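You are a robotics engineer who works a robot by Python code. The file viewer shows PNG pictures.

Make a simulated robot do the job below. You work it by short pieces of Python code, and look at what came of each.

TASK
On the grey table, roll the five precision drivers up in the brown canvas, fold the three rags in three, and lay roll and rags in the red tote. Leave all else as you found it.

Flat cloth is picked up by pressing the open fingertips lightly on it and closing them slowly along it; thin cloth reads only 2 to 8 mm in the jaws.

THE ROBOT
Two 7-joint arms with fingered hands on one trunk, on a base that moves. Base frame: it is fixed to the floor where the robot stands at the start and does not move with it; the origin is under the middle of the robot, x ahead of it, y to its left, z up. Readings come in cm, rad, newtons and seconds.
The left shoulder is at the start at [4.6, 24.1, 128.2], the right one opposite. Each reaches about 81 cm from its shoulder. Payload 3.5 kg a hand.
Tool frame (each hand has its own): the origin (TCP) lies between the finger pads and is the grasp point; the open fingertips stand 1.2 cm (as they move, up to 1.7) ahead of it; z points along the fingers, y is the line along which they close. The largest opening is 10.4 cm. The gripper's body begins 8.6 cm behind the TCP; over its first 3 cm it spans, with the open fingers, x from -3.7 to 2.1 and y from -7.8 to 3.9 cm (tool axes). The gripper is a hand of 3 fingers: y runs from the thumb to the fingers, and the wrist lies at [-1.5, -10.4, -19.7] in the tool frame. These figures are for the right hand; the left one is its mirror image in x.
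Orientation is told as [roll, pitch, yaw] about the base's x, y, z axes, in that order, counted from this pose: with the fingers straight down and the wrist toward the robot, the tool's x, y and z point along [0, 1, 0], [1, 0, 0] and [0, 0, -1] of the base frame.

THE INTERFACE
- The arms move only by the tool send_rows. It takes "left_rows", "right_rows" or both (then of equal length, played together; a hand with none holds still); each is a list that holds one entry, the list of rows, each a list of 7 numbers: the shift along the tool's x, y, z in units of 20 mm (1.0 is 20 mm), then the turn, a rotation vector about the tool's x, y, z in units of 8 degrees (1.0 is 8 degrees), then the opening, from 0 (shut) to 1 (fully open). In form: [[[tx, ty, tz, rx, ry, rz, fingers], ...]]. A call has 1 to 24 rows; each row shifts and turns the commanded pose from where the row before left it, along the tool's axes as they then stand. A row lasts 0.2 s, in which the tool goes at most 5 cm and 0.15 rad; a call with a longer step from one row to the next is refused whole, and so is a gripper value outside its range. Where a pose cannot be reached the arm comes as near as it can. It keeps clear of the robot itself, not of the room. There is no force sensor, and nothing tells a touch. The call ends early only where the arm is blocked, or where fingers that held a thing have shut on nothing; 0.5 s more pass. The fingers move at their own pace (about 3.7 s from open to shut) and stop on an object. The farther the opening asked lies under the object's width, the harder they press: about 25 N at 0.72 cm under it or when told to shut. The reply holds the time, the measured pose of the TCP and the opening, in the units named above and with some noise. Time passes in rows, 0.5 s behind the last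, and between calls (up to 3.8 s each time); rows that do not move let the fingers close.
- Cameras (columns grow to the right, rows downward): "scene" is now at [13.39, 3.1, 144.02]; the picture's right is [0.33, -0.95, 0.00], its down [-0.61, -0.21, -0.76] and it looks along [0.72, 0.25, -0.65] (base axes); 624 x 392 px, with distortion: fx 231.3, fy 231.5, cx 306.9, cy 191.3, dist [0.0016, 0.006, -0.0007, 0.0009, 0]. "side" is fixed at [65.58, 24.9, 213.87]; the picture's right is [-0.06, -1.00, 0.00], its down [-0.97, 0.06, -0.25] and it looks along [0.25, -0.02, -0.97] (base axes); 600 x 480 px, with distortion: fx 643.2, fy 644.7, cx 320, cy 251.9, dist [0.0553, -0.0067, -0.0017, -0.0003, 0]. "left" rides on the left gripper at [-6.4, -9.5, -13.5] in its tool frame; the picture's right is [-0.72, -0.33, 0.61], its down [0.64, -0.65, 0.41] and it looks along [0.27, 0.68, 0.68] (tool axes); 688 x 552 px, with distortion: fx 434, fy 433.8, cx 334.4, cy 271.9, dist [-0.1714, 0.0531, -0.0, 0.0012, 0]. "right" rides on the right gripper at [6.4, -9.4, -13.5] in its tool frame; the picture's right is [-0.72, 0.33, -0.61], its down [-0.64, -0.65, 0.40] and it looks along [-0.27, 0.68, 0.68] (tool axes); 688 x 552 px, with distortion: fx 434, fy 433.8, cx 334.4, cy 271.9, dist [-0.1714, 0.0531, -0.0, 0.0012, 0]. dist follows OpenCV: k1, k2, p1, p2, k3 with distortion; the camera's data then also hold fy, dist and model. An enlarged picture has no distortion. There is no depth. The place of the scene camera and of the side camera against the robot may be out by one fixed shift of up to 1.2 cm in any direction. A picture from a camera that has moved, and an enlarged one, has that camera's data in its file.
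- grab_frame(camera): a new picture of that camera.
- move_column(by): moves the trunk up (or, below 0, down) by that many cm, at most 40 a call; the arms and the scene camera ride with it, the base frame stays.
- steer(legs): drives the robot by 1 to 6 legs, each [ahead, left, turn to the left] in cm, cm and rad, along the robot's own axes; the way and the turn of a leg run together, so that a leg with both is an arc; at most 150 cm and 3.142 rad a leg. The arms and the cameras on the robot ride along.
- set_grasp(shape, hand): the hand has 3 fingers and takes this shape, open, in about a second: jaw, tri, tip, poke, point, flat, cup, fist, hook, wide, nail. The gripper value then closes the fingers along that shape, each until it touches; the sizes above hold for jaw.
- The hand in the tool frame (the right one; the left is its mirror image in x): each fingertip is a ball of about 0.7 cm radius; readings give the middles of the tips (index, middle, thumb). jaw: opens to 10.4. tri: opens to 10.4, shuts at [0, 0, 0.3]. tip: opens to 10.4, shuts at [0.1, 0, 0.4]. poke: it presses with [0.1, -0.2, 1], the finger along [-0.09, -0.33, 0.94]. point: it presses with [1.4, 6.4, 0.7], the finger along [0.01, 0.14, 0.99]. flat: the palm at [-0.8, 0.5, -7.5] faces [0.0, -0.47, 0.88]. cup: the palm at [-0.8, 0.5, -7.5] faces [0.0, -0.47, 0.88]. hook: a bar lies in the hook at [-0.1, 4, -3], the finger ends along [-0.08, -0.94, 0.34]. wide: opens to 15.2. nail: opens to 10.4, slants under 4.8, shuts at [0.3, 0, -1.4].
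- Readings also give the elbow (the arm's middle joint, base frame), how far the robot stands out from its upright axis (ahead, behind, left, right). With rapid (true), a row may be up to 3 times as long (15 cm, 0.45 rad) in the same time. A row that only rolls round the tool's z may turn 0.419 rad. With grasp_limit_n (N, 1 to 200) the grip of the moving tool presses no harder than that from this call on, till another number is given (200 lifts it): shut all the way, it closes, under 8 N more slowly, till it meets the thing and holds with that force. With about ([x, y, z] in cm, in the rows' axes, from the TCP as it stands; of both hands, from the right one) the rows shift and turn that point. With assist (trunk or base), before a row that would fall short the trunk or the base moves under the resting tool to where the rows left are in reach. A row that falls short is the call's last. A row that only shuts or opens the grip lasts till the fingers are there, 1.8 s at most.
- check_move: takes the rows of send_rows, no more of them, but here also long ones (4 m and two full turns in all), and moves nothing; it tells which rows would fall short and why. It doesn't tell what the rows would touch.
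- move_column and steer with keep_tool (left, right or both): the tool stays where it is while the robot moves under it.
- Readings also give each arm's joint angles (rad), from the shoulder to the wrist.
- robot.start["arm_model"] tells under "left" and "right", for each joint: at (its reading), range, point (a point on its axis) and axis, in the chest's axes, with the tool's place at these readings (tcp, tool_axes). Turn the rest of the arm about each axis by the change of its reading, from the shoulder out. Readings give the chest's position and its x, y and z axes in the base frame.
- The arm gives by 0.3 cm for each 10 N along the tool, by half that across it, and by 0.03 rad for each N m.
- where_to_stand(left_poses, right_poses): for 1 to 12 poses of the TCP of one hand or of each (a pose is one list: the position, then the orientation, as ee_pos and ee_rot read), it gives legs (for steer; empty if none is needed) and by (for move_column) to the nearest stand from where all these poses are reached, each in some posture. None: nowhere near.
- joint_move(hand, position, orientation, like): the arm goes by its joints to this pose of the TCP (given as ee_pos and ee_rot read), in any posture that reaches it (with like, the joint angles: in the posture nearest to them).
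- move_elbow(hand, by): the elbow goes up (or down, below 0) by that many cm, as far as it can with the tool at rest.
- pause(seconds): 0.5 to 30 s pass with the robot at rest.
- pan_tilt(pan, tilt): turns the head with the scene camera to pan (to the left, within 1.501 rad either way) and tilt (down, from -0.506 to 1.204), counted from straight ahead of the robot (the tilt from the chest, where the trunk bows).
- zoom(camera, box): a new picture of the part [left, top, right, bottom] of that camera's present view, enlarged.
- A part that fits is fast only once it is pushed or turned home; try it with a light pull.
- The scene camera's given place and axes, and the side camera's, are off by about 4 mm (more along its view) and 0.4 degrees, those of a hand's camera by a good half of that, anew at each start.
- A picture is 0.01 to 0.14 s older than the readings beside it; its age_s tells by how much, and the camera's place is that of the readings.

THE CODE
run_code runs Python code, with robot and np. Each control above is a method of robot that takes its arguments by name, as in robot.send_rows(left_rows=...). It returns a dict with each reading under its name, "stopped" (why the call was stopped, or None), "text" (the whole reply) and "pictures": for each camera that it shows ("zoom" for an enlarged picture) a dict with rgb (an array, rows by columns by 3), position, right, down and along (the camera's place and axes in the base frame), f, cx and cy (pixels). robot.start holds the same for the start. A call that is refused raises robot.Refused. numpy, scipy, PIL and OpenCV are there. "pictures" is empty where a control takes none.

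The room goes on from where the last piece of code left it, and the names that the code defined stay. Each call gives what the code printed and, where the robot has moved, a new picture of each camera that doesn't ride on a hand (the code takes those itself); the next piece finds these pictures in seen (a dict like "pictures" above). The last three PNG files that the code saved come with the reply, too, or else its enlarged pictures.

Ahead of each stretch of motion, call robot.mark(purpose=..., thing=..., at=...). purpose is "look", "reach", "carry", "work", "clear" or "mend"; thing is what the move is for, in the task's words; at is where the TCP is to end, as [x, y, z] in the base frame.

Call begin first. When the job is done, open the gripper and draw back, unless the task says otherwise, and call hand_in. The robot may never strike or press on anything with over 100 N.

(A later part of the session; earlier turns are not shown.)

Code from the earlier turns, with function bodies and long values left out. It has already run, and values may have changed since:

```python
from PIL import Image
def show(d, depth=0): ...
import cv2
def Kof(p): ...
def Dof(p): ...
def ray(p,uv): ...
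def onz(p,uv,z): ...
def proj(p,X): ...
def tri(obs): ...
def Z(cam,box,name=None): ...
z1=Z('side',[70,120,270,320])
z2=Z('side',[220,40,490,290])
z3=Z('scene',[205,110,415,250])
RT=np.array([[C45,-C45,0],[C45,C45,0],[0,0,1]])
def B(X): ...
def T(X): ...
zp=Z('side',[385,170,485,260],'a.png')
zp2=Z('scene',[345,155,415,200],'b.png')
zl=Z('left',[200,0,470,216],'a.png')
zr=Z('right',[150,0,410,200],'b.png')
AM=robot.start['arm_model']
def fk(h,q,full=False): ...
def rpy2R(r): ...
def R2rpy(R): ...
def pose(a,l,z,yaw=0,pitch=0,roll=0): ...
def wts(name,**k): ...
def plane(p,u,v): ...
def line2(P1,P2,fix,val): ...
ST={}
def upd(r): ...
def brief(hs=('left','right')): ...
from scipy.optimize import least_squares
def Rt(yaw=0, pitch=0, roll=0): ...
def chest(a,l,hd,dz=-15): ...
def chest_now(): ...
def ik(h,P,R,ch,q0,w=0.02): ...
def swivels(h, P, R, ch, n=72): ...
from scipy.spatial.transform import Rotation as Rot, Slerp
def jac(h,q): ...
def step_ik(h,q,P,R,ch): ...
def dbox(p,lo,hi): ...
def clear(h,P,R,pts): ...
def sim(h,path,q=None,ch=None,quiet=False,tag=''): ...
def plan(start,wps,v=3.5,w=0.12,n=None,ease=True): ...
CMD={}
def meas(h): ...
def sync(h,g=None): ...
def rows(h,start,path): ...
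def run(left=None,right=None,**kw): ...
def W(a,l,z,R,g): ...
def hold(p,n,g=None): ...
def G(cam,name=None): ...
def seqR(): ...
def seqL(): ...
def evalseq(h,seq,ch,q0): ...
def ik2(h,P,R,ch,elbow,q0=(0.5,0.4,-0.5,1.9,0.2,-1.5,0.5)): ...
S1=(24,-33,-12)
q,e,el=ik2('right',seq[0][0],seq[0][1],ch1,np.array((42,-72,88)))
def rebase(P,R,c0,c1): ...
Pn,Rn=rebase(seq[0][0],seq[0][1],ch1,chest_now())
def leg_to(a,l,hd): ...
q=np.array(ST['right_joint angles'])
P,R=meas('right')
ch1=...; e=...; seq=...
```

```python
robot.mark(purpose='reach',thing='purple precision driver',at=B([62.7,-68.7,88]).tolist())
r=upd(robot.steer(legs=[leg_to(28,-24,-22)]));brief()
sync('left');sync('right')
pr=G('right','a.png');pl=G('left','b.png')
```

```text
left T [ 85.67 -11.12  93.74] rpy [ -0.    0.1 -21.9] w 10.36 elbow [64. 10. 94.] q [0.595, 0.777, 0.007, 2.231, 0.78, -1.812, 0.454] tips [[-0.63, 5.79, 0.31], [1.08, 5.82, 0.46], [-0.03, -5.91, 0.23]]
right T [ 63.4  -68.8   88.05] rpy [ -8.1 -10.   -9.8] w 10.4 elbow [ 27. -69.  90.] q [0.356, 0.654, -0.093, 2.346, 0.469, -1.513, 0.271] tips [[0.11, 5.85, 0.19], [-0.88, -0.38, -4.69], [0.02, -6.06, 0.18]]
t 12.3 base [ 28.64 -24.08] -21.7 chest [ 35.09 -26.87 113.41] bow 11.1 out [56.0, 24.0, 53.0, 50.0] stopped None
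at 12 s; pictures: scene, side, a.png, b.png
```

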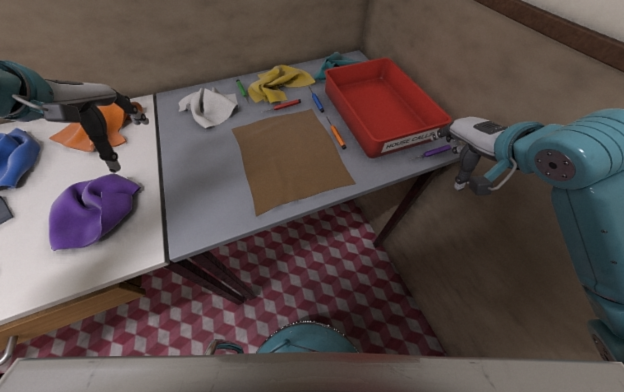

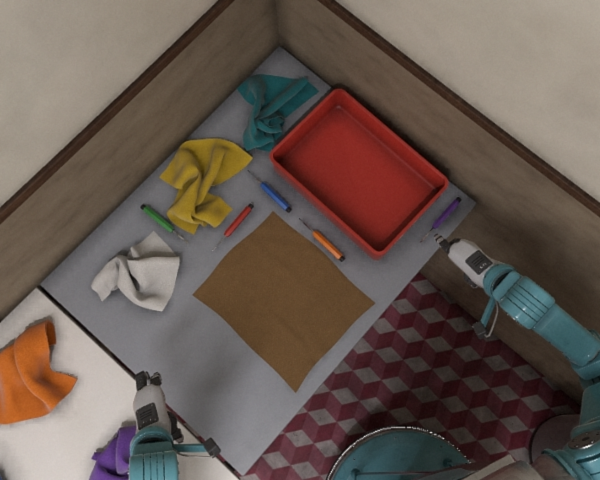

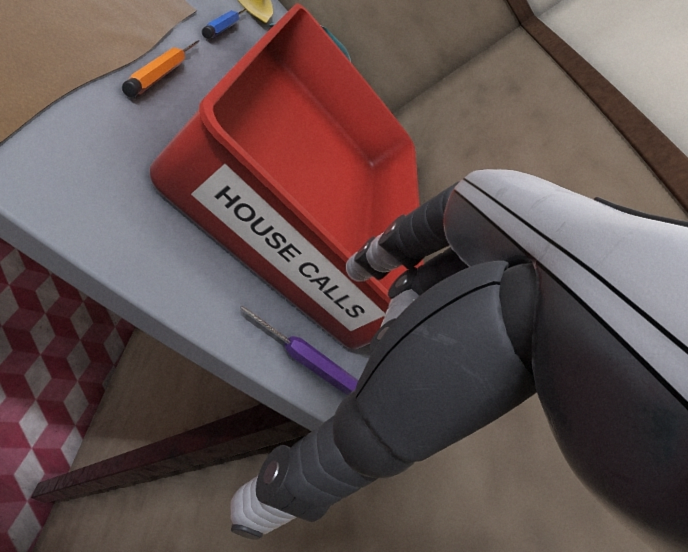

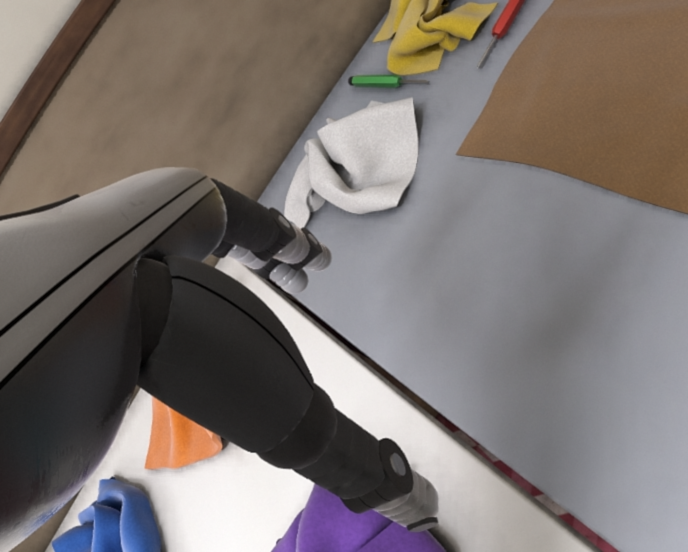

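```python
STAT={}
def snap(): return dict(ST)
zs1=Z('scene',[170,50,350,165],'a.png');zs2=Z('scene',[240,110,460,235],'b.png');zl1=Z('left',[330,0,580,200],'c.png')
st1=snap()
```

```text
at 12 s; pictures: a.png, b.png, c.png
```

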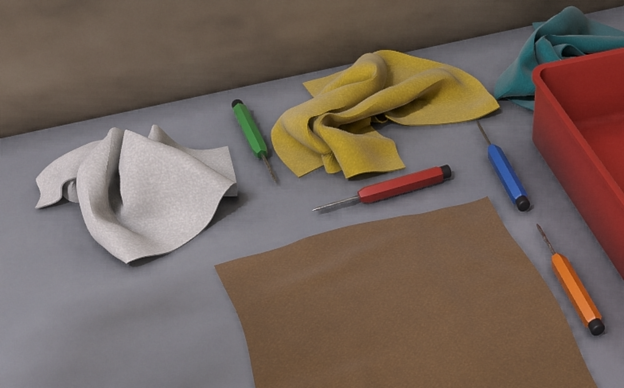

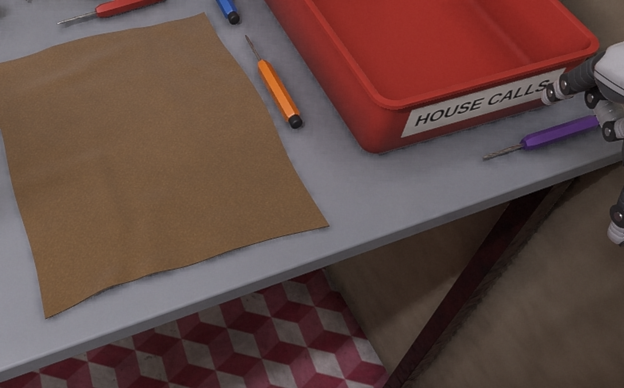

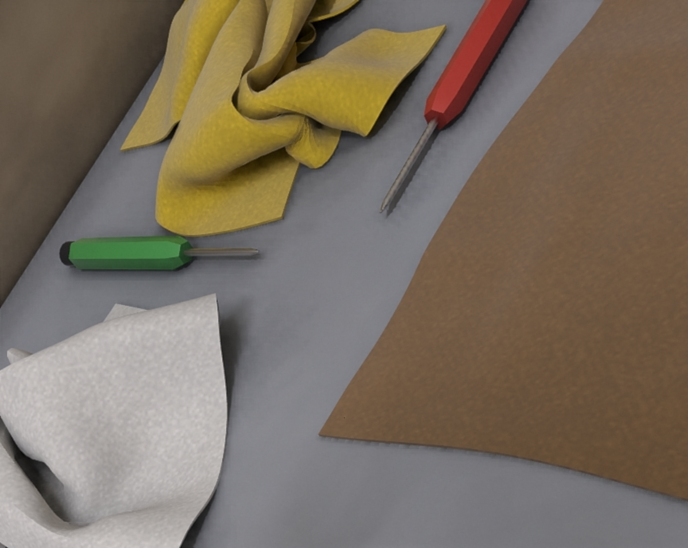

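```python
zr1=Z('right',[160,150,410,400],'a.png');zr2=Z('right',[100,0,300,130],'b.png');zd1=Z('side',[270,270,410,400],'c.png')
```

```text
at 12 s; pictures: a.png, b.png, c.png
```

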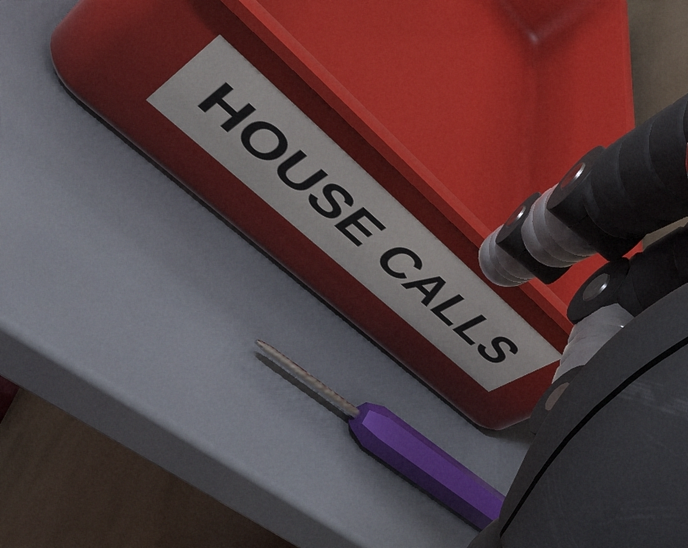

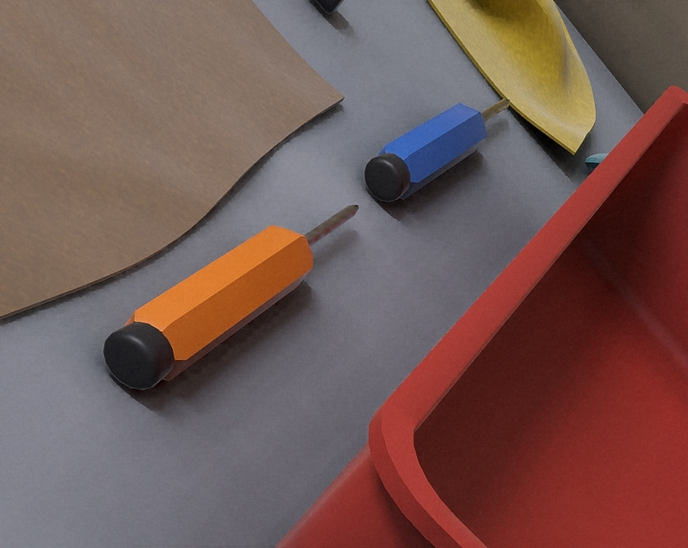

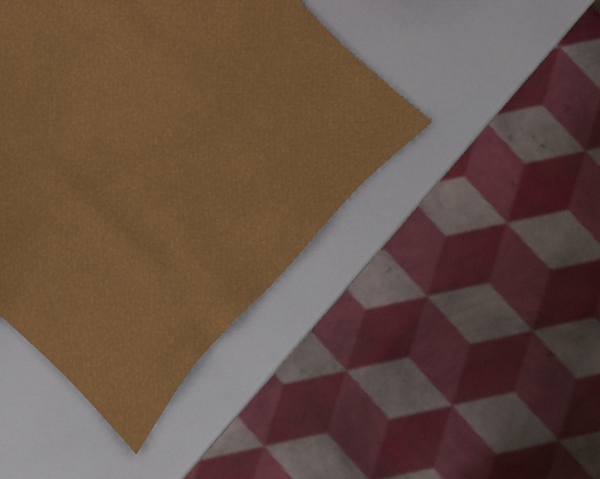

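```python
OBS=[]
def ob(cam,p,**k):
    for n,uv in k.items(): OBS.append((cam,p,n,np.array(uv,float)))
ob('side',z1,cBL=(352,418),cBR=(547,217),gt=(342,295),rt=(399,314),bt=(486,120),yA=(496,91),yB=(274,137),yC=(357,274),yD=(447,213),wA=(261,265),wB=(320,327),wC=(137,432))
ob('side',z2,ot=(194,341),pt=(427,386))
ob('side',zp,pt=(222,385),pn=(291,305))
ob('side',zd1,cFR=(432,121),cFL=(136,454))
ob('scene',z3,cBL=(192,174),cBR=(325,141),cFR=(410,240),cFL=(257,289),gt=(217,139),rt=(240,149),ot=(350,151),pt=(494,205),yA=(325,102))
ob('scene',zp2,pt=(269,247),L1=(133,163),L2=(122,217),L3=(375,145),L4=(386,92))
ob('scene',zs1,cBL=(215,265),cBR=(488,197),gt=(278,184),rt=(313,210),bt=(478,122),ot=(538,224),yA=(499,105),yB=(303,83),yC=(300,177),yD=(404,166),wA=(228,146),wB=(237,182),wC=(35,208))
ob('scene',zs2,cFR=(328,225),cFL=(45,317),pt=(483,159),L2=(402,137),L1=(412,110))
ob('left',zl,cFR=(597,71),cFL=(472,511),cBR=(206,237),ot=(268,180),rt=(97,427),yA=(130,213),yD=(122,325))
ob('left',zl1,cBL=(320,433),gt=(260,253),rt=(382,213),yB=(121,149),yC=(282,218),yD=(445,25),wB=(216,294),wA=(116,304))
ob('right',zr,cFR=(111,234),pt=(416,304),L1=(338,130),L2=(303,185),L3=(538,285),L4=(576,240))
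ob('right',zr1,pt=(256,342),pn=(357,413),L1=(220,35),L2=(146,99),L3=(489,391))
ob('right',zr2,cBR=(343,98),ot=(357,207),yA=(575,152))
CAMS=['side','scene','left','right'];CAL={c:np.zeros(6) for c in CAMS};CAL['w']=np.zeros(3)
def corr(cam,p,cal=None):
    cal=cal or CAL;M=np.array([p['right'],p['down'],p['along']]).T
    u,s,vt=np.linalg.svd(M);M=u@vt
    M2=M@cv2.Rodrigues(np.radians(cal[cam][3:]))[0]
    q=dict(p);q['position']=np.array(p['position'])+M@cal[cam][:3]+(cal['w'] if cam in('side','scene') else 0)
    q['right'],q['down'],q['along']=M2.T;return q
def BA(extra=None,verbose=True):
    names=sorted({o[2] for o in OBS});X0=np.array([tri([(o[1],o[3]) for o in OBS if o[2]==n])[0] for n in names])
    def un(x):
        cal={c:x[6*i:6*i+6] for i,c in enumerate(CAMS)};cal['w']=x[24:27];return cal,x[27],dict(zip(names,x[28:].reshape(-1,3)))
    def f(x):
        cal,zt,X=un(x);r=[];cache={}
        for c,p,n,uv in OBS:
            if id(p) not in cache: cache[id(p)]=corr(c,p,cal)
            sig=np.hypot(1.2,p['f']*0.0008)
            r+=list((proj(cache[id(p)],X[n])[0]-uv)/sig)
        for c in CAMS:
            s=(.25,.25) if c in('left','right') else (.45,.4)
            r+=list(cal[c][:3]/s[0])+list(cal[c][3:]/s[1])
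        r+=list(cal['w']/.6)
        for n in ['cBL','cBR','cFR','cFL']: r.append((X[n][2]-zt-.17)/.08)
        for n in ['gt','rt','bt','ot','pt']: r.append((X[n][2]-zt-.7)/.08)
        if extra: r+=extra(cal,zt,X)
        return np.array(r)
    s=least_squares(f,np.r_[np.zeros(27),78.4,X0.ravel()],loss='soft_l1')
    cal,zt,X=un(s.x);CAL.update(cal);cov=np.linalg.inv(s.jac.T@s.jac)
    if verbose:
        print('zt',zt,'+-',cov[27,27]**.5,'rms',np.sqrt(np.mean(s.fun[:2*len(OBS)]**2)));print(cal)
        for n in names:print(n,T(X[n]),end=' | ')
        print([(o[0],o[2],r.round(1)) for o,r in zip(OBS,s.fun[:2*len(OBS)].reshape(-1,2)) if abs(r).max()>2])
    return zt,X
zt,XF=BA()
```

```text
zt 78.45614439948456 +- 0.2114392761246996 rms 0.42281346696384337
{'side': array([-0.03,  0.01, -0.13,  0.08, -0.11, -0.12]), 'scene': array([-0.15,  0.38,  0.6 ,  0.15, -0.02, -0.41]), 'left': array([-0.17, -0.02, -0.04,  0.05, -0.17,  0.02]), 'right': array([ 0.03, -0.2 ,  0.03,  0.09,  0.17,  0.03]), 'w': array([-0.72,  0.11, -0.33])}
L1 [ 75.52 -63.    83.92] | L2 [ 75.45 -62.97  80.52] | L3 [ 74.96 -79.03  80.51] | L4 [ 74.8  -78.68  84.16] | bt [110.75 -57.09  79.16] | cBL [100.57 -28.81  78.63] | cBR [100.39 -53.92  78.71] | cFL [ 70.52 -28.23  78.65] | cFR [ 70.28 -53.22  78.64] | gt [108.85 -36.27  79.11] | ot [ 94.81 -56.36  79.15] | pn [ 71.61 -74.18  79.03] | pt [ 71.5  -69.69  79.12] | rt [103.81 -38.4   79.13] | wA [116.67 -33.35  78.62] | wB [107.77 -32.82  80.8 ] | wC [113.91 -15.2   78.59] | yA [111.97 -59.9   79.51] | yB [124.51 -42.92  78.62] | yC [109.59 -38.59  78.54] | yD [107.22 -48.24  78.77] | []
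at 12 s; pictures: none, as the robot has not moved
```

```python
ZT=78.46
def setg(path,g): return [(P,R,g) for P,R,_ in path]
Rp=Rt(-2,-12,-10)
p=setg(plan(CMD['right'],[W(67.5,-76.8,84,Rp,2.6)],n=12),2.6)
sim('right',p)
robot.mark(purpose='reach',thing='purple precision driver',at=B([71.55,-77.3,79]).tolist())
r=run(right=p);brief(['right'])
pr=G('right','a.png');zs=Z('scene',[400,95,510,195],'b.png');zd=Z('side',[400,170,530,290],'c.png')
```

```text
right 12 rows err 0.02 lim 0.18(j4) {'wall': 5.5, 'back': 64.6, 'table': 17.1, 'tote': 16.9} q [ 0.39  0.72 -0.06  1.96  0.67 -1.14 -0.06] el [ 27. -71.  91.]
right at [ 67.5  -76.85  84.08] err [ 0.   -0.05  0.08] rot [-0.1  0.1 -0.2] w 2.59
right T [ 67.5  -76.85  84.08] rpy [-10.1 -11.9  -2.2] w 2.59 elbow [ 27. -71.  91.] q [0.389, 0.724, -0.066, 1.962, 0.668, -1.147, -0.051] tips [[0.19, 2.08, -1.35], [-0.88, -0.38, -4.69], [0.21, -2.07, -1.51]]
t 15.2 base [ 28.69 -24.11] -21.7 chest [ 35.11 -26.89 113.41] bow 11.1 out [60.0, 24.0, 53.0, 51.0] stopped None
at 15 s; pictures: scene, side, a.png, b.png, c.png
```

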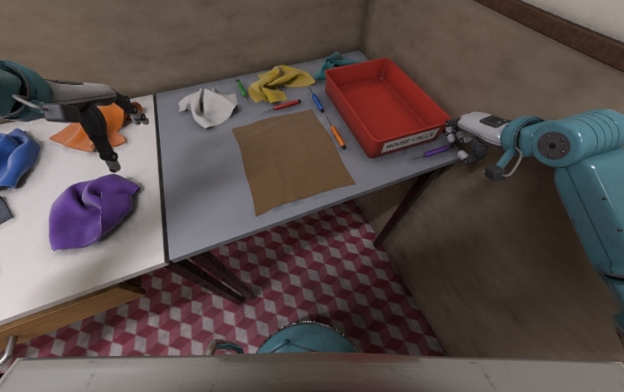

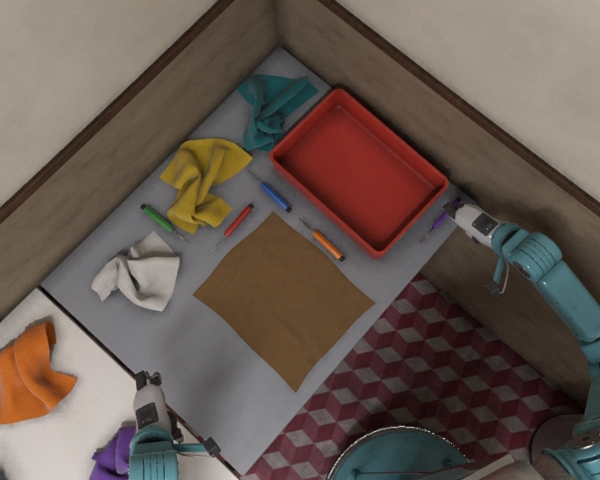

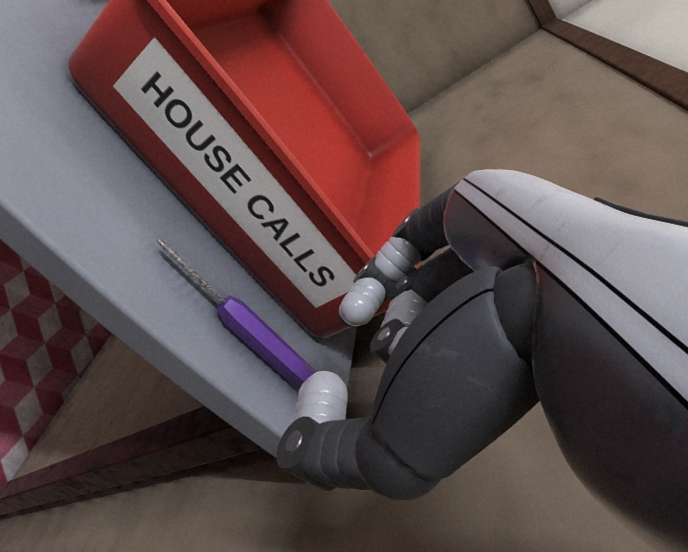

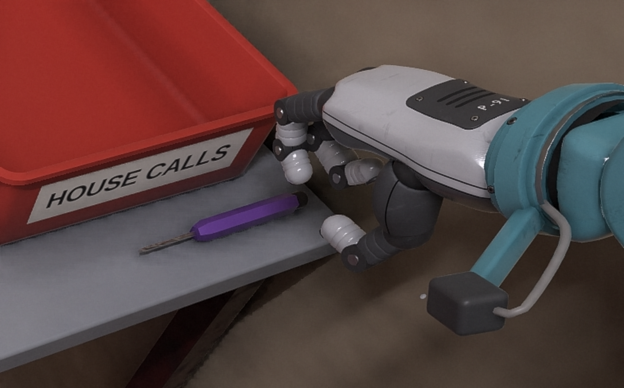

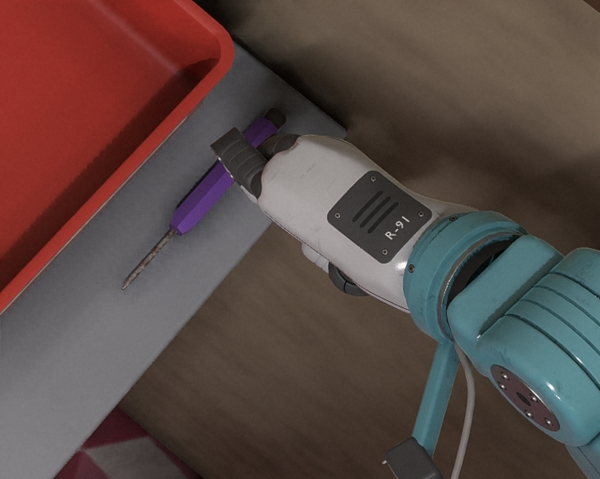

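```python
P,R=meas('right');cr=corr('right',pr);cs=corr('scene',zs);cd=corr('side',zd)
def totool(X,P,R): return R.T@(T(X)-P)
for n,a,b in [('pip',(283,113),(407,222)),('dip',(279,147),(364,274)),('tip',(298,173),(356,310)),('thumb tip',(332,228),(324,391)),('thumb ip',(352,260),(294,441))]:
    X,e=tri([(cs,a),(cr,b)]);print(n,totool(X,P,R),e)
for t in ST['right_fingertips']: print(proj(cr,B(P+R@t)),proj(cs,B(P+R@t)))
def onplane(p,uv,P0,n):
    o,d=ray(p,uv);o=T(o);d=T(d);return o+d*((P0-o)@n)/(d@n)
for uv in [(275,103),(273,150),(288,182)]: print(R.T@(onplane(cs,uv,P+R@[.9,0,0],R[:,0])-P))
for uv in [(211,146),(236,127)]: print('side',T(onz(cd,uv,90.5)))
print('rim',[T(onz(cd,uv,85.0)) for uv in [(5,312),(130,178),(215,90)]],[T(tri([(cs,(296,102)),(cd,(232,62))])[0])])
print('driver',[T(onz(cd,uv,79.16)) for uv in [(124,289),(174,231),(279,113)]],T(onz(cr,(159,240),79.16)),T(onz(cr,(224,301),79.16)),T(tri([(cr,(159,240)),(cs,(140,252)),(cd,(124,289))])[0]))
print('width',np.linalg.norm(onz(cd,(187,193),79.16)-onz(cd,(207,212),79.16)))
```

```text
pip [ 1.03  4.94 -4.41] [0.02, 0.02]
dip [ 0.41  4.08 -1.58] [0.06, 0.06]
tip [ 0.15  2.13 -1.51] [0.02, 0.02]
thumb tip [ 0.05 -1.76 -1.34] [0.07, 0.07]
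thumb ip [ 0.6  -4.18 -1.96] [0.0, 0.0]
[[351.87 311.57]] [[296.76 175.03]]
[[417.71 349.73]] [[366.3  173.46]]
[[318.59 394.76]] [[334.58 230.98]]
[ 0.9   5.85 -4.1 ]
[ 0.9   3.98 -1.77]
[ 0.9   1.84 -1.36]
side [ 72.28 -74.82  90.5 ]
side [ 71.96 -76.44  90.5 ]
rim [array([ 74.97, -62.86,  85.  ]), array([ 74.73, -72.73,  85.  ]), array([ 74.46, -79.47,  85.  ])] [array([ 74.69, -81.01,  85.7 ])]
driver [array([ 71.5 , -69.68,  79.16]), array([ 71.54, -74.01,  79.16]), array([ 71.48, -83.09,  79.16])] [ 71.44 -69.76  79.16] [ 71.47 -74.15  79.16] [ 71.52 -69.74  79.07]
width 1.501173503984194
at 15 s; pictures: none, as the robot has not moved
```

```python
robot.mark(purpose='reach',thing='purple precision driver',at=B([71.5,-76.5,79.5]).tolist())
r=upd(robot.set_grasp(shape='jaw',hand='right'))
CMD['right']=(CMD['right'][0],CMD['right'][1],10.4)
Rp=Rt(0,-20,-4)
p=setg(plan(CMD['right'],[W(68.5,-76.5,83,Rp,2.2)],n=14),2.2)
sim('right',p)
r=run(right=p);brief(['right'])
pr=G('right','a.png');zs=Z('scene',[400,95,510,195],'b.png')
```

```text
right 14 rows err 0.01 lim 0.55(j4) {'wall': 3.2, 'back': 64.6, 'table': 15.8, 'tote': 16.3} q [ 0.3   0.71 -0.    1.88  0.86 -0.92 -0.2 ] el [ 26. -70.  91.]
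right at [ 68.48 -76.57  82.97] err [-0.02 -0.07 -0.03] rot [-0.2  0.3 -0.3] w 2.18
right T [ 68.48 -76.57  82.97] rpy [ -4.2 -19.7  -0.2] w 2.18 elbow [ 26. -70.  91.] q [0.307, 0.71, -0.003, 1.883, 0.853, -0.927, -0.188] tips [[0.65, 1.83, 0.38], [-1.13, 1.82, 0.35], [0.06, -1.87, 0.28]]
t 19.2 base [ 28.69 -24.11] -21.7 chest [ 35.11 -26.89 113.41] bow 11.1 out [61.0, 24.0, 53.0, 51.0] stopped None
at 19 s; pictures: scene, side, a.png, b.png
```

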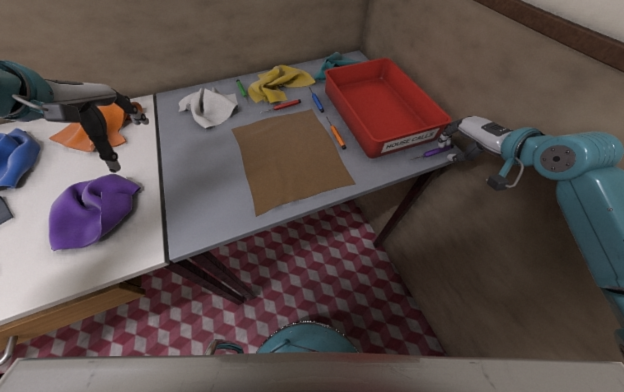

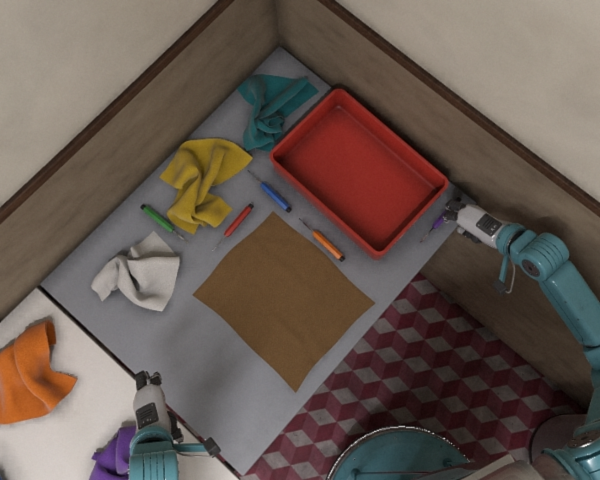

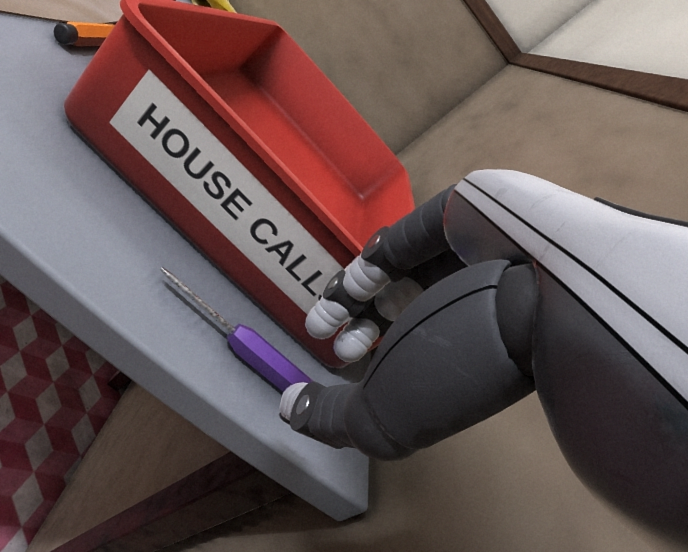

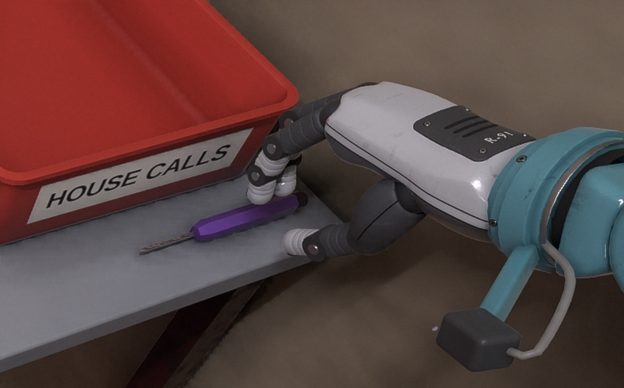

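```python
P,R=meas('right');cr=corr('right',pr);cs=corr('scene',zs)
J={}
for n,a,b in [('pip',(270,149),(373,241)),('dip',(254,175),(332,283)),('tip',(259,195),(320,325)),('thumb tip',(295,241),(293,403)),('thumb ip',(313,249),(303,403)),('mcp',(330,115),(455,200))]:
    X,e=tri([(cs,a),(cr,b)]);J[n]=totool(X,P,R);print(n,J[n],e)
for pit in (10,14,18,22):
    Rp=Rt(0,-pit,-3)
    th=Rp@[0.06,-1.87,.28];z0=ZT+.72-th[2]
    print(pit,'tcp z',round(z0,2),[(n,(Rp@np.array(v)+[0,0,z0-ZT])[[0,2]]) for n,v in [('tip',[.65,1.83,.38]),('dip',J['dip']),('pip',J['pip'])]],'thumb',th)
```

```text
pip [ 1.74  3.49 -3.63] [0.04, 0.04]
dip [ 1.42  2.85 -1.08] [0.01, 0.01]
tip [0.49 1.85 0.38] [0.02, 0.02]
thumb tip [ 0.02 -1.83  0.26] [0.16, 0.16]
thumb ip [ 0.77 -2.82 -1.81] [0.02, 0.02]
mcp [ 1.29  3.18 -7.65] [0.2, 0.2]
10 tcp z 79.78 [('tip', array([1.87, 1.23])), ('dip', array([2.63, 2.81])), ('pip', array([2.82, 5.41]))] thumb [-1.79  0.05 -0.6 ]
14 tcp z 79.91 [('tip', array([1.88, 1.49])), ('dip', array([2.52, 3.11])), ('pip', array([2.53, 5.72]))] thumb [-1.75  0.05 -0.73]
18 tcp z 80.03 [('tip', array([1.87, 1.74])), ('dip', array([2.4, 3.4])), ('pip', array([2.22, 6.01]))] thumb [-1.69  0.05 -0.85]
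22 tcp z 80.14 [('tip', array([1.85, 1.98])), ('dip', array([2.26, 3.68])), ('pip', array([1.91, 6.27]))] thumb [-1.63  0.05 -0.96]
at 19 s; pictures: none, as the robot has not moved
```

```python
p=plan(CMD['right'],[W(70.8,-76.6,81.8,Rt(-1,-22,-2),2.2),W(71.35,-76.6,80.2,Rt(-1,-22,-2),2.2)],v=1.3)
p+=plan(p[-1],[W(71.05,-76.6,79.9,Rt(-1,-13,-2),2.2),W(70.45,-76.6,79.62,Rt(-1,-4,-1),2.2)],w=.06)
sim('right',p)
r=run(right=p);brief(['right'])
pr=Z('right',[140,220,480,480],'a.png');zs=Z('scene',[400,105,490,185],'b.png')
```

```text
right 12 rows err 0.02 lim 0.66(j4) {'wall': 2.3, 'back': 59.7, 'table': 11.8, 'tote': 11.1} q [ 0.59  0.66 -0.2   1.65  0.82 -1.18 -0.16] el [ 32. -71.  92.]
right at [ 70.48 -76.6   79.61] err [ 0.03 -0.   -0.01] rot [-0.2 -0.  -0.2] w 2.26
right T [ 70.48 -76.6   79.61] rpy [-1.2 -4.  -1.2] w 2.26 elbow [ 32. -71.  92.] q [0.588, 0.667, -0.208, 1.648, 0.819, -1.178, -0.148] tips [[0.65, 1.83, 0.38], [-1.16, 1.82, 0.4], [0.06, -1.87, 0.28]]
t 21.9 base [ 28.69 -24.11] -21.7 chest [ 35.1  -26.9  113.41] bow 11.1 out [64.0, 24.0, 53.0, 49.0] stopped None
at 22 s; pictures: scene, side, a.png, b.png
```

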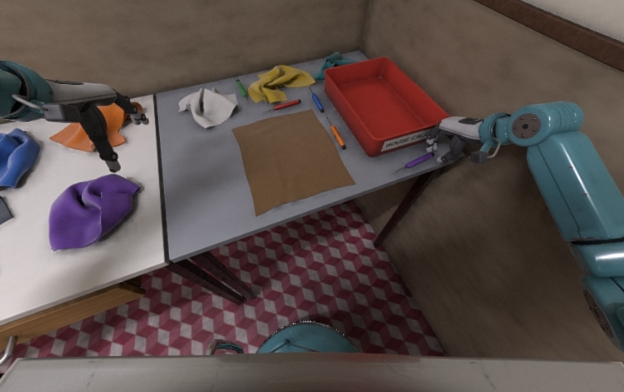

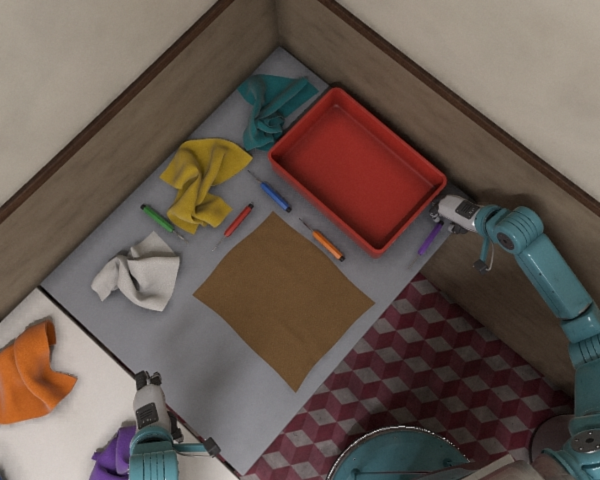

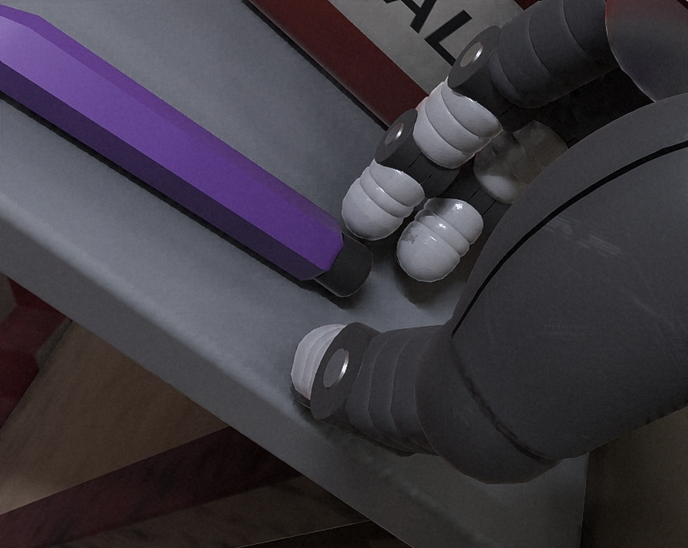

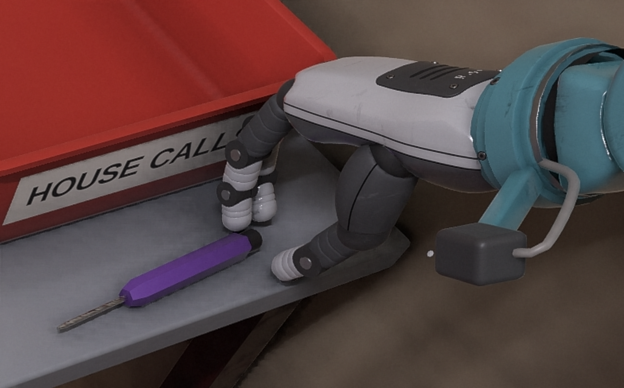

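```python
for P_,R_,g in p: print(P_,np.degrees(R2rpy(R_)).round(1))
print(r['text'])
cs=corr('scene',zs);cr=corr('right',pr)
print('cap',T(tri([(cs,(257,238)),(cr,(358,272))])[0]),'tip',T(onz(cs,(58,329),79.16)),'neck',T(onz(cs,(125,299),79.16)))
z2b=Z('side',[220,40,490,290],'a.png')
Image.fromarray((z2b['rgb']//2+z2['rgb']//2)).save('b.png')
zd=Z('side',[390,170,500,280],'c.png')
```

```text
[ 69.14 -76.53  82.86] [ -3.4 -20.7  -0.3]
[ 70.1  -76.58  82.43] [ -2.4 -21.6  -0.8]
[ 70.87 -76.6   81.69] [ -2. -22.  -1.]
[ 71.24 -76.6   80.81] [ -2. -22.  -1.]
[ 71.35 -76.6   80.2 ] [ -2. -22.  -1.]
[ 71.32 -76.6   80.15] [ -2.  -20.5  -1. ]
[ 71.24 -76.6   80.06] [ -2.  -17.9  -1. ]
[ 71.12 -76.6   79.95] [ -2.  -14.6  -1. ]
[ 70.97 -76.6   79.85] [ -1.9 -11.3  -1. ]
[ 70.76 -76.6   79.74] [-1.6 -8.1 -1. ]
[ 70.57 -76.6   79.66] [-1.2 -5.5 -1. ]
[ 70.45 -76.6   79.62] [-1. -4. -1.]
clock: 21.9
left_ee_pos: [68.46, 52.72, 93.75]
left_ee_rot: [0.0, 0.002, 0.405]
left_grip_width: 10.36
left_shape: jaw
left_fingertips: [[-0.63, 5.79, 0.31], [1.08, 5.82, 0.46], [-0.03, -5.91, 0.23]]
left_joint angles: [0.595, 0.777, 0.007, 2.231, 0.78, -1.812, 0.456]
left_elbow: [38.0, 52.5, 94.4]
right_ee_pos: [104.0, -4.33, 79.61]
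right_ee_rot: [-0.021, -0.07, 0.764]
right_grip_width: 2.26
right_shape: jaw
right_fingertips: [[0.65, 1.83, 0.38], [-1.16, 1.82, 0.4], [0.06, -1.87, 0.28]]
right_joint angles: [0.588, 0.667, -0.208, 1.648, 0.819, -1.178, -0.148]
right_elbow: [73.2, -27.6, 91.9]
right joints allow a turn about the tool's z of: [2.967, -1.571]
trunk travel left (down, up): [-22.8, 52.6]
robot x, y, heading: [37.33, 3.24, 0.406]
stands out: [64.0, 24.0, 53.0, 49.0]
chest position: [43.84, 5.8, 113.41]
chest axes: [[0.902, 0.3865, -0.1922], [-0.3939, 0.9192, 0.0], [0.1767, 0.0757, 0.9814]]
head pan, tilt: [0.0, 1.0]
cap [ 70.95 -76.54  79.18] tip [ 69.56 -63.01  79.16] neck [ 69.97 -67.37  79.16]
at 22 s; pictures: a.png, b.png, c.png
```

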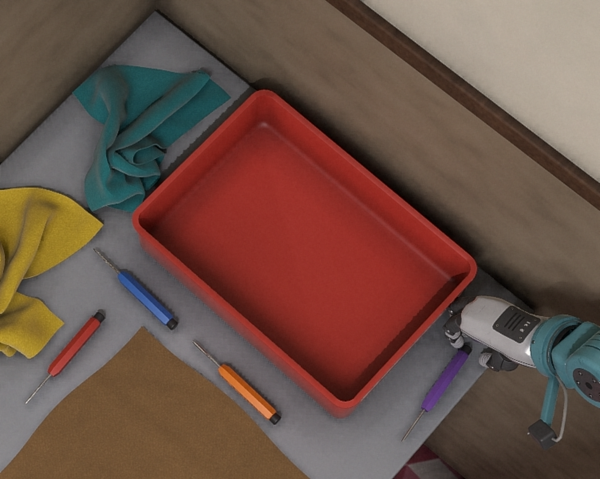

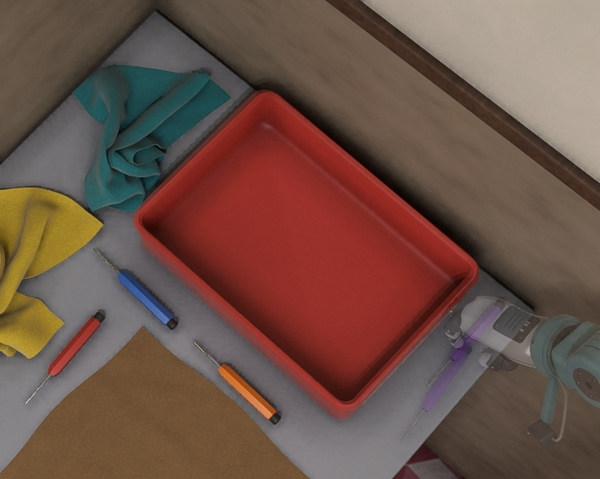

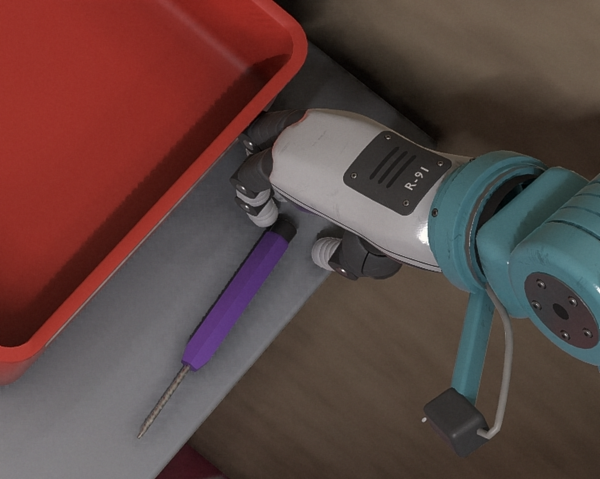

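```python
Rp=Rt(5.5,-3,0)
robot.mark(purpose='mend',thing='purple precision driver',at=B([70.4,-70.9,79.6]).tolist())
p=plan(CMD['right'],[W(70.35,-75.8,80.9,Rt(1,-5,0),2.3),W(70.35,-71.6,80.9,Rp,2.7),W(70.35,-70.9,79.62,Rp,2.7)],v=1.5)
sim('right',p)
r=run(right=p);brief(['right'])
pr=Z('right',[140,220,480,480],'a.png')
cr=corr('right',pr);P,R=meas('right')
print(proj(cr,B([[70.95,-76.54,79.16],[69.97,-67.37,79.16]])))
```

```text
right 7 rows err 0.02 lim 0.75(j6) {'wall': 2.2, 'back': 59.4, 'table': 12.8, 'tote': 10.9} q [ 0.57  0.64 -0.26  1.76  0.83 -1.23 -0.14] el [ 32. -70.  91.]
right at [ 70.36 -70.92  79.62] err [ 0.01 -0.02  0.  ] rot [-0.1  0.   0.1] w 2.63
right T [ 70.36 -70.92  79.62] rpy [-0.1 -3.   5.6] w 2.63 elbow [ 32. -70.  91.] q [0.571, 0.642, -0.264, 1.756, 0.833, -1.229, -0.136] tips [[0.59, 1.93, 0.47], [-1.08, 2.01, 0.34], [-0.07, -2.12, 0.32]]
t 23.6 base [ 28.69 -24.11] -21.7 chest [ 35.1  -26.9  113.41] bow 11.1 out [62.0, 24.0, 53.0, 49.0] stopped None
[[530.17 431.65]
 [222.6  191.15]]
at 24 s; pictures: scene, side, a.png
```

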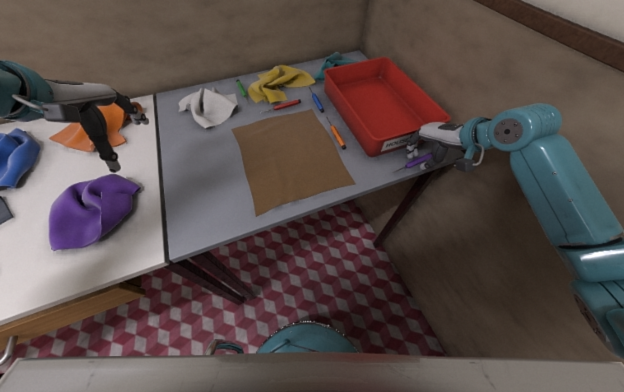

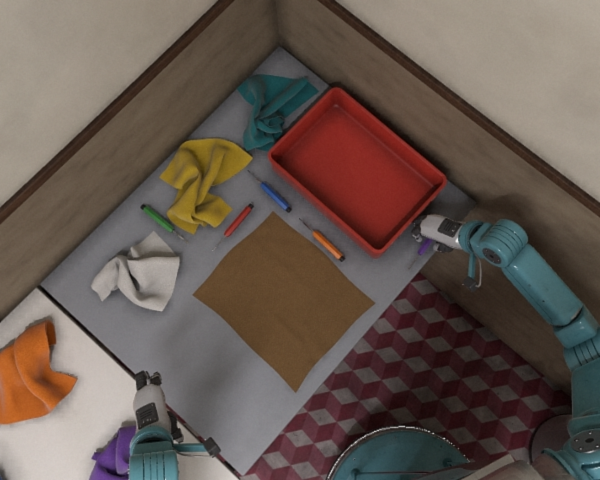

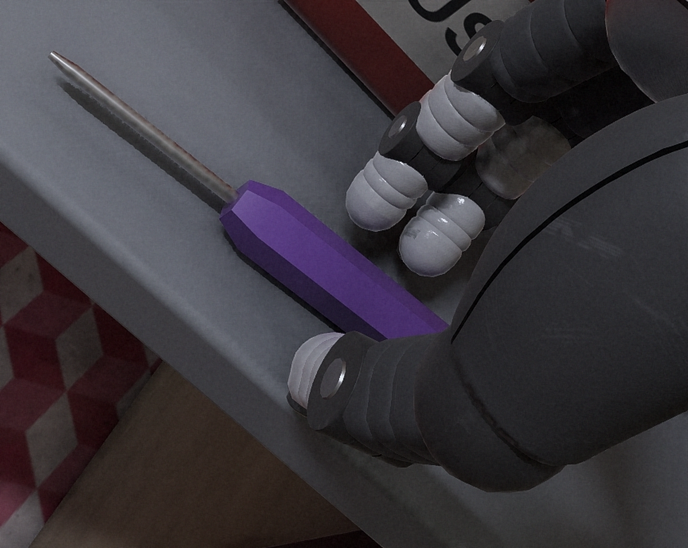

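```python
robot.mark(purpose='reach',thing='purple precision driver',at=B([70.35,-70.9,79.55]).tolist())
w=W(70.35,-70.9,79.55,Rt(5.5,-1.5,0),0)
r=run(right=[w]+hold(w,6),grasp_limit_n=7);brief(['right'])
pr=Z('right',[140,220,480,480],'a.png')
if 0.9<ST['right_grip_width']<1.8:
    robot.mark(purpose='carry',thing='purple precision driver',at=B([70.2,-70.5,82.5]).tolist())
    r=run(right=plan(CMD['right'],[W(70.2,-70.7,82.5,Rt(5,-3,0),0)],v=.9));brief(['right'])
    pr=Z('right',[140,220,480,480],'b.png')
```

```text
right at [ 70.4  -70.97  79.55] err [ 0.05 -0.07  0.  ] rot [0.1 0.  0.1] w 0.96
right T [ 70.4  -70.97  79.55] rpy [ 0.1 -1.5  5.6] w 0.96 elbow [ 33. -71.  91.] q [0.595, 0.639, -0.278, 1.735, 0.833, -1.257, -0.133] tips [[0.64, 1.07, 0.41], [-1.11, 1.06, 0.4], [-0.03, -1.12, 0.3]]
t 25.2 base [ 28.69 -24.11] -21.7 chest [ 35.11 -26.89 113.41] bow 11.1 out [61.0, 24.0, 53.0, 49.0] stopped None
right at [ 70.29 -70.75  82.52] err [ 0.09 -0.05  0.02] rot [-0.2  0.   0. ] w 0.93
right T [ 70.29 -70.75  82.52] rpy [-0.2 -3.   5. ] w 0.93 elbow [ 33. -71.  92.] q [0.609, 0.66, -0.253, 1.81, 0.843, -1.302, -0.084] tips [[0.64, 1.07, 0.41], [-1.14, 0.9, 0.26], [0.08, -1.21, 0.23]]
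t 26.7 base [ 28.69 -24.11] -21.7 chest [ 35.11 -26.89 113.41] bow 11.1 out [61.0, 24.0, 53.0, 49.0] stopped None
at 27 s; pictures: scene, side, a.png, b.png
```

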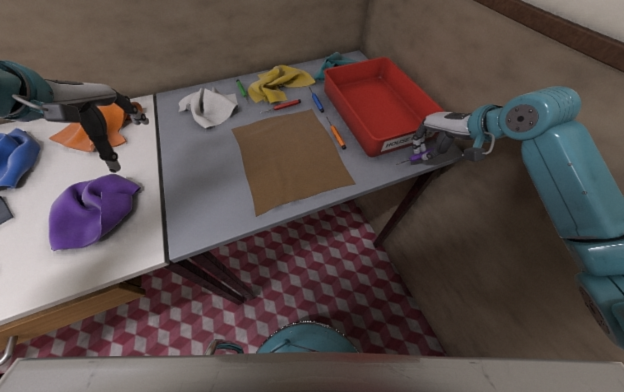

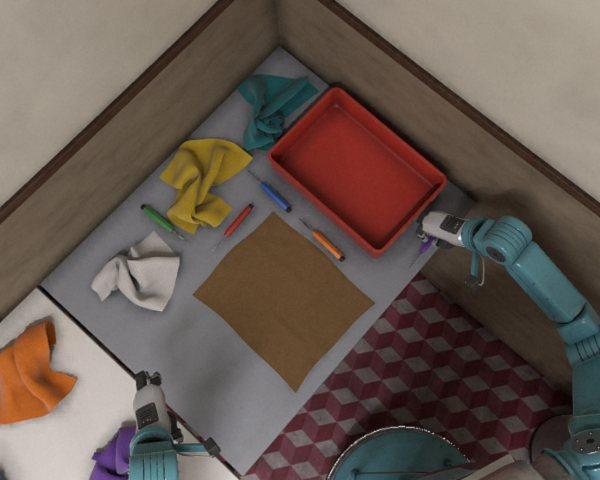

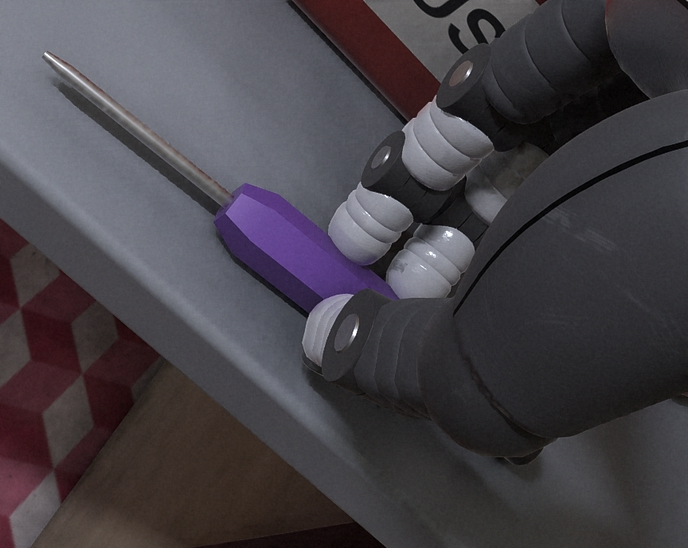

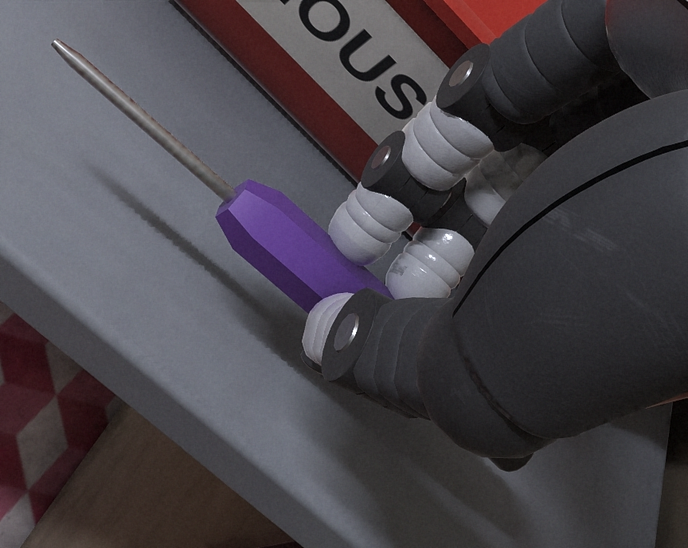

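```python
za=Z('side',[240,150,360,270],'a.png'); zb=Z('scene',[290,75,400,170],'b.png'); zc=Z('side',[130,185,270,275],'c.png')
cd=corr('side',zd);P0=np.array([70.48,-76.6,79.61]);R_=Rt(-1.2,-4,-1.2)
for uv in [(240,138),(231,180)]: print(R_.T@(T(onz(cd,uv,83.6))-P0))
print('rim',[T(onz(cd,uv,85.0)) for uv in [(40,345),(150,217),(250,122)]])
```

```text
[-0.08  5.04 -3.65]
[ 1.86  3.98 -3.76]
rim [array([ 75.71, -61.9 ,  85.  ]), array([ 75.84, -70.23,  85.  ]), array([ 75.28, -77.13,  85.  ])]
at 27 s; pictures: a.png, b.png, c.png
```

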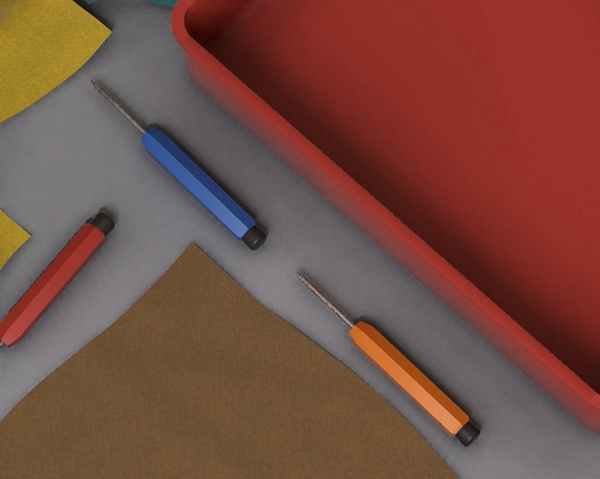

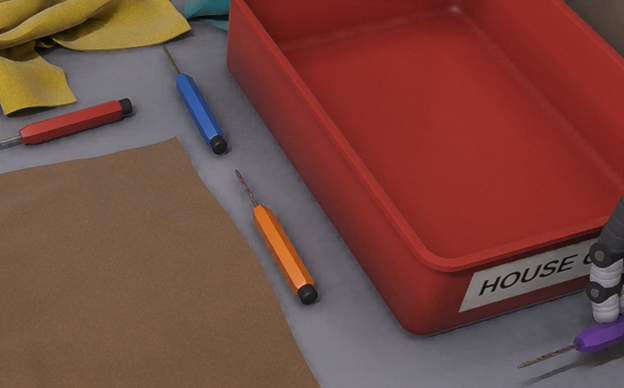

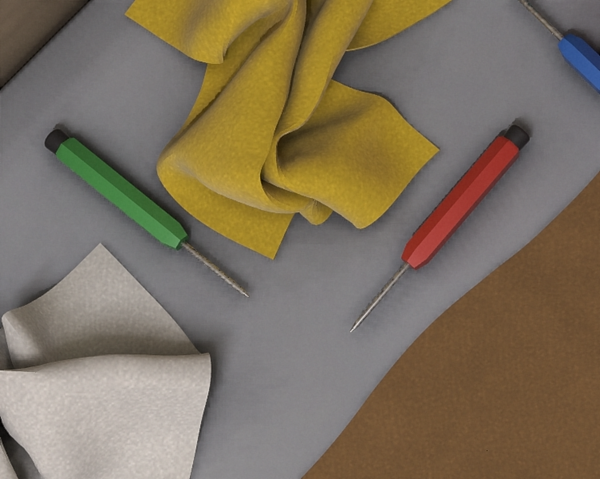

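```python
ca=corr('side',za);cb=corr('scene',zb);cc=corr('side',zc)
DR={}
for n,c,cap,tip in [('blue',ca,(260,243),(92,81)),('orange',ca,(474,440),(298,272)),('red',cc,(522,129),(351,332)),('green',cc,(49,135),(249,297))]:
    a=T(onz(c,cap,ZT+.68));b=T(onz(c,tip,ZT+.68));u=(b-a)/np.linalg.norm(b-a);DR[n]=(a,b,u)
    print(n,a,b,np.linalg.norm(b-a).round(1),'grasp',a+u*5.1,'dir',np.degrees(np.arctan2(u[1],u[0])).round(1))
# left rim: outer top edge seen from the scene camera and the side camera
p1=plane(cb,(243,3),(400,243));p2=plane(ca,(181,32),(596,412))
print('rim',line2(p1,p2,0,86),line2(p1,p2,0,102))
for z in (84.8,85.2): print([T(onz(ca,uv,z)) for uv in [(181,32),(596,412)]])
print('foot',[T(onz(ca,uv,ZT+.3)) for uv in [(190,82),(590,430)]],[T(onz(cb,uv,ZT+.3)) for uv in [(229,68),(398,325)]])
print('rim corner',T(tri([(cb,(445,268)),(corr('side',z2b),(340,409))])[0]))
print('rags',[T(onz(cc,uv,ZT+.5)) for uv in [(157,165),(185,212),(275,260),(439,150),(361,228),(101,243)]])
```

```text
blue [ 97.46 -56.25  79.14] [110.82 -57.06  79.14] 13.4 grasp [102.55 -56.56  79.14] dir -3.5
orange [ 81.4  -55.64  79.14] [ 94.79 -56.39  79.14] 13.4 grasp [ 86.49 -55.93  79.14] dir -3.2
red [104.74 -51.83  79.14] [103.86 -38.34  79.14] 13.5 grasp [104.41 -46.75  79.14] dir 93.7
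green [122.6  -35.61  79.14] [108.96 -36.25  79.14] 13.7 grasp [117.5  -35.85  79.14] dir -177.3
rim [ 86.   -60.22  84.54] [102.   -60.72  85.27]
[array([107.17, -61.05,  84.8 ]), array([ 76.91, -59.78,  84.8 ])]
[array([107.04, -60.95,  85.2 ]), array([ 76.87, -59.68,  85.2 ])]
foot [array([106.82, -60.72,  78.76]), array([ 77.13, -60.28,  78.76])] [array([106.73, -61.06,  78.76]), array([ 77.56, -60.16,  78.76])]
rim corner [ 76.21 -60.28  85.15]
rags [array([117.41, -38.13,  78.96]), array([114.58, -37.3 ,  78.96]), array([109.39, -38.51,  78.96]), array([107.2 , -48.24,  78.96]), array([107.3 , -42.61,  78.96]), array([116.6 , -33.32,  78.96])]
at 27 s; pictures: none, as the robot has not moved
```

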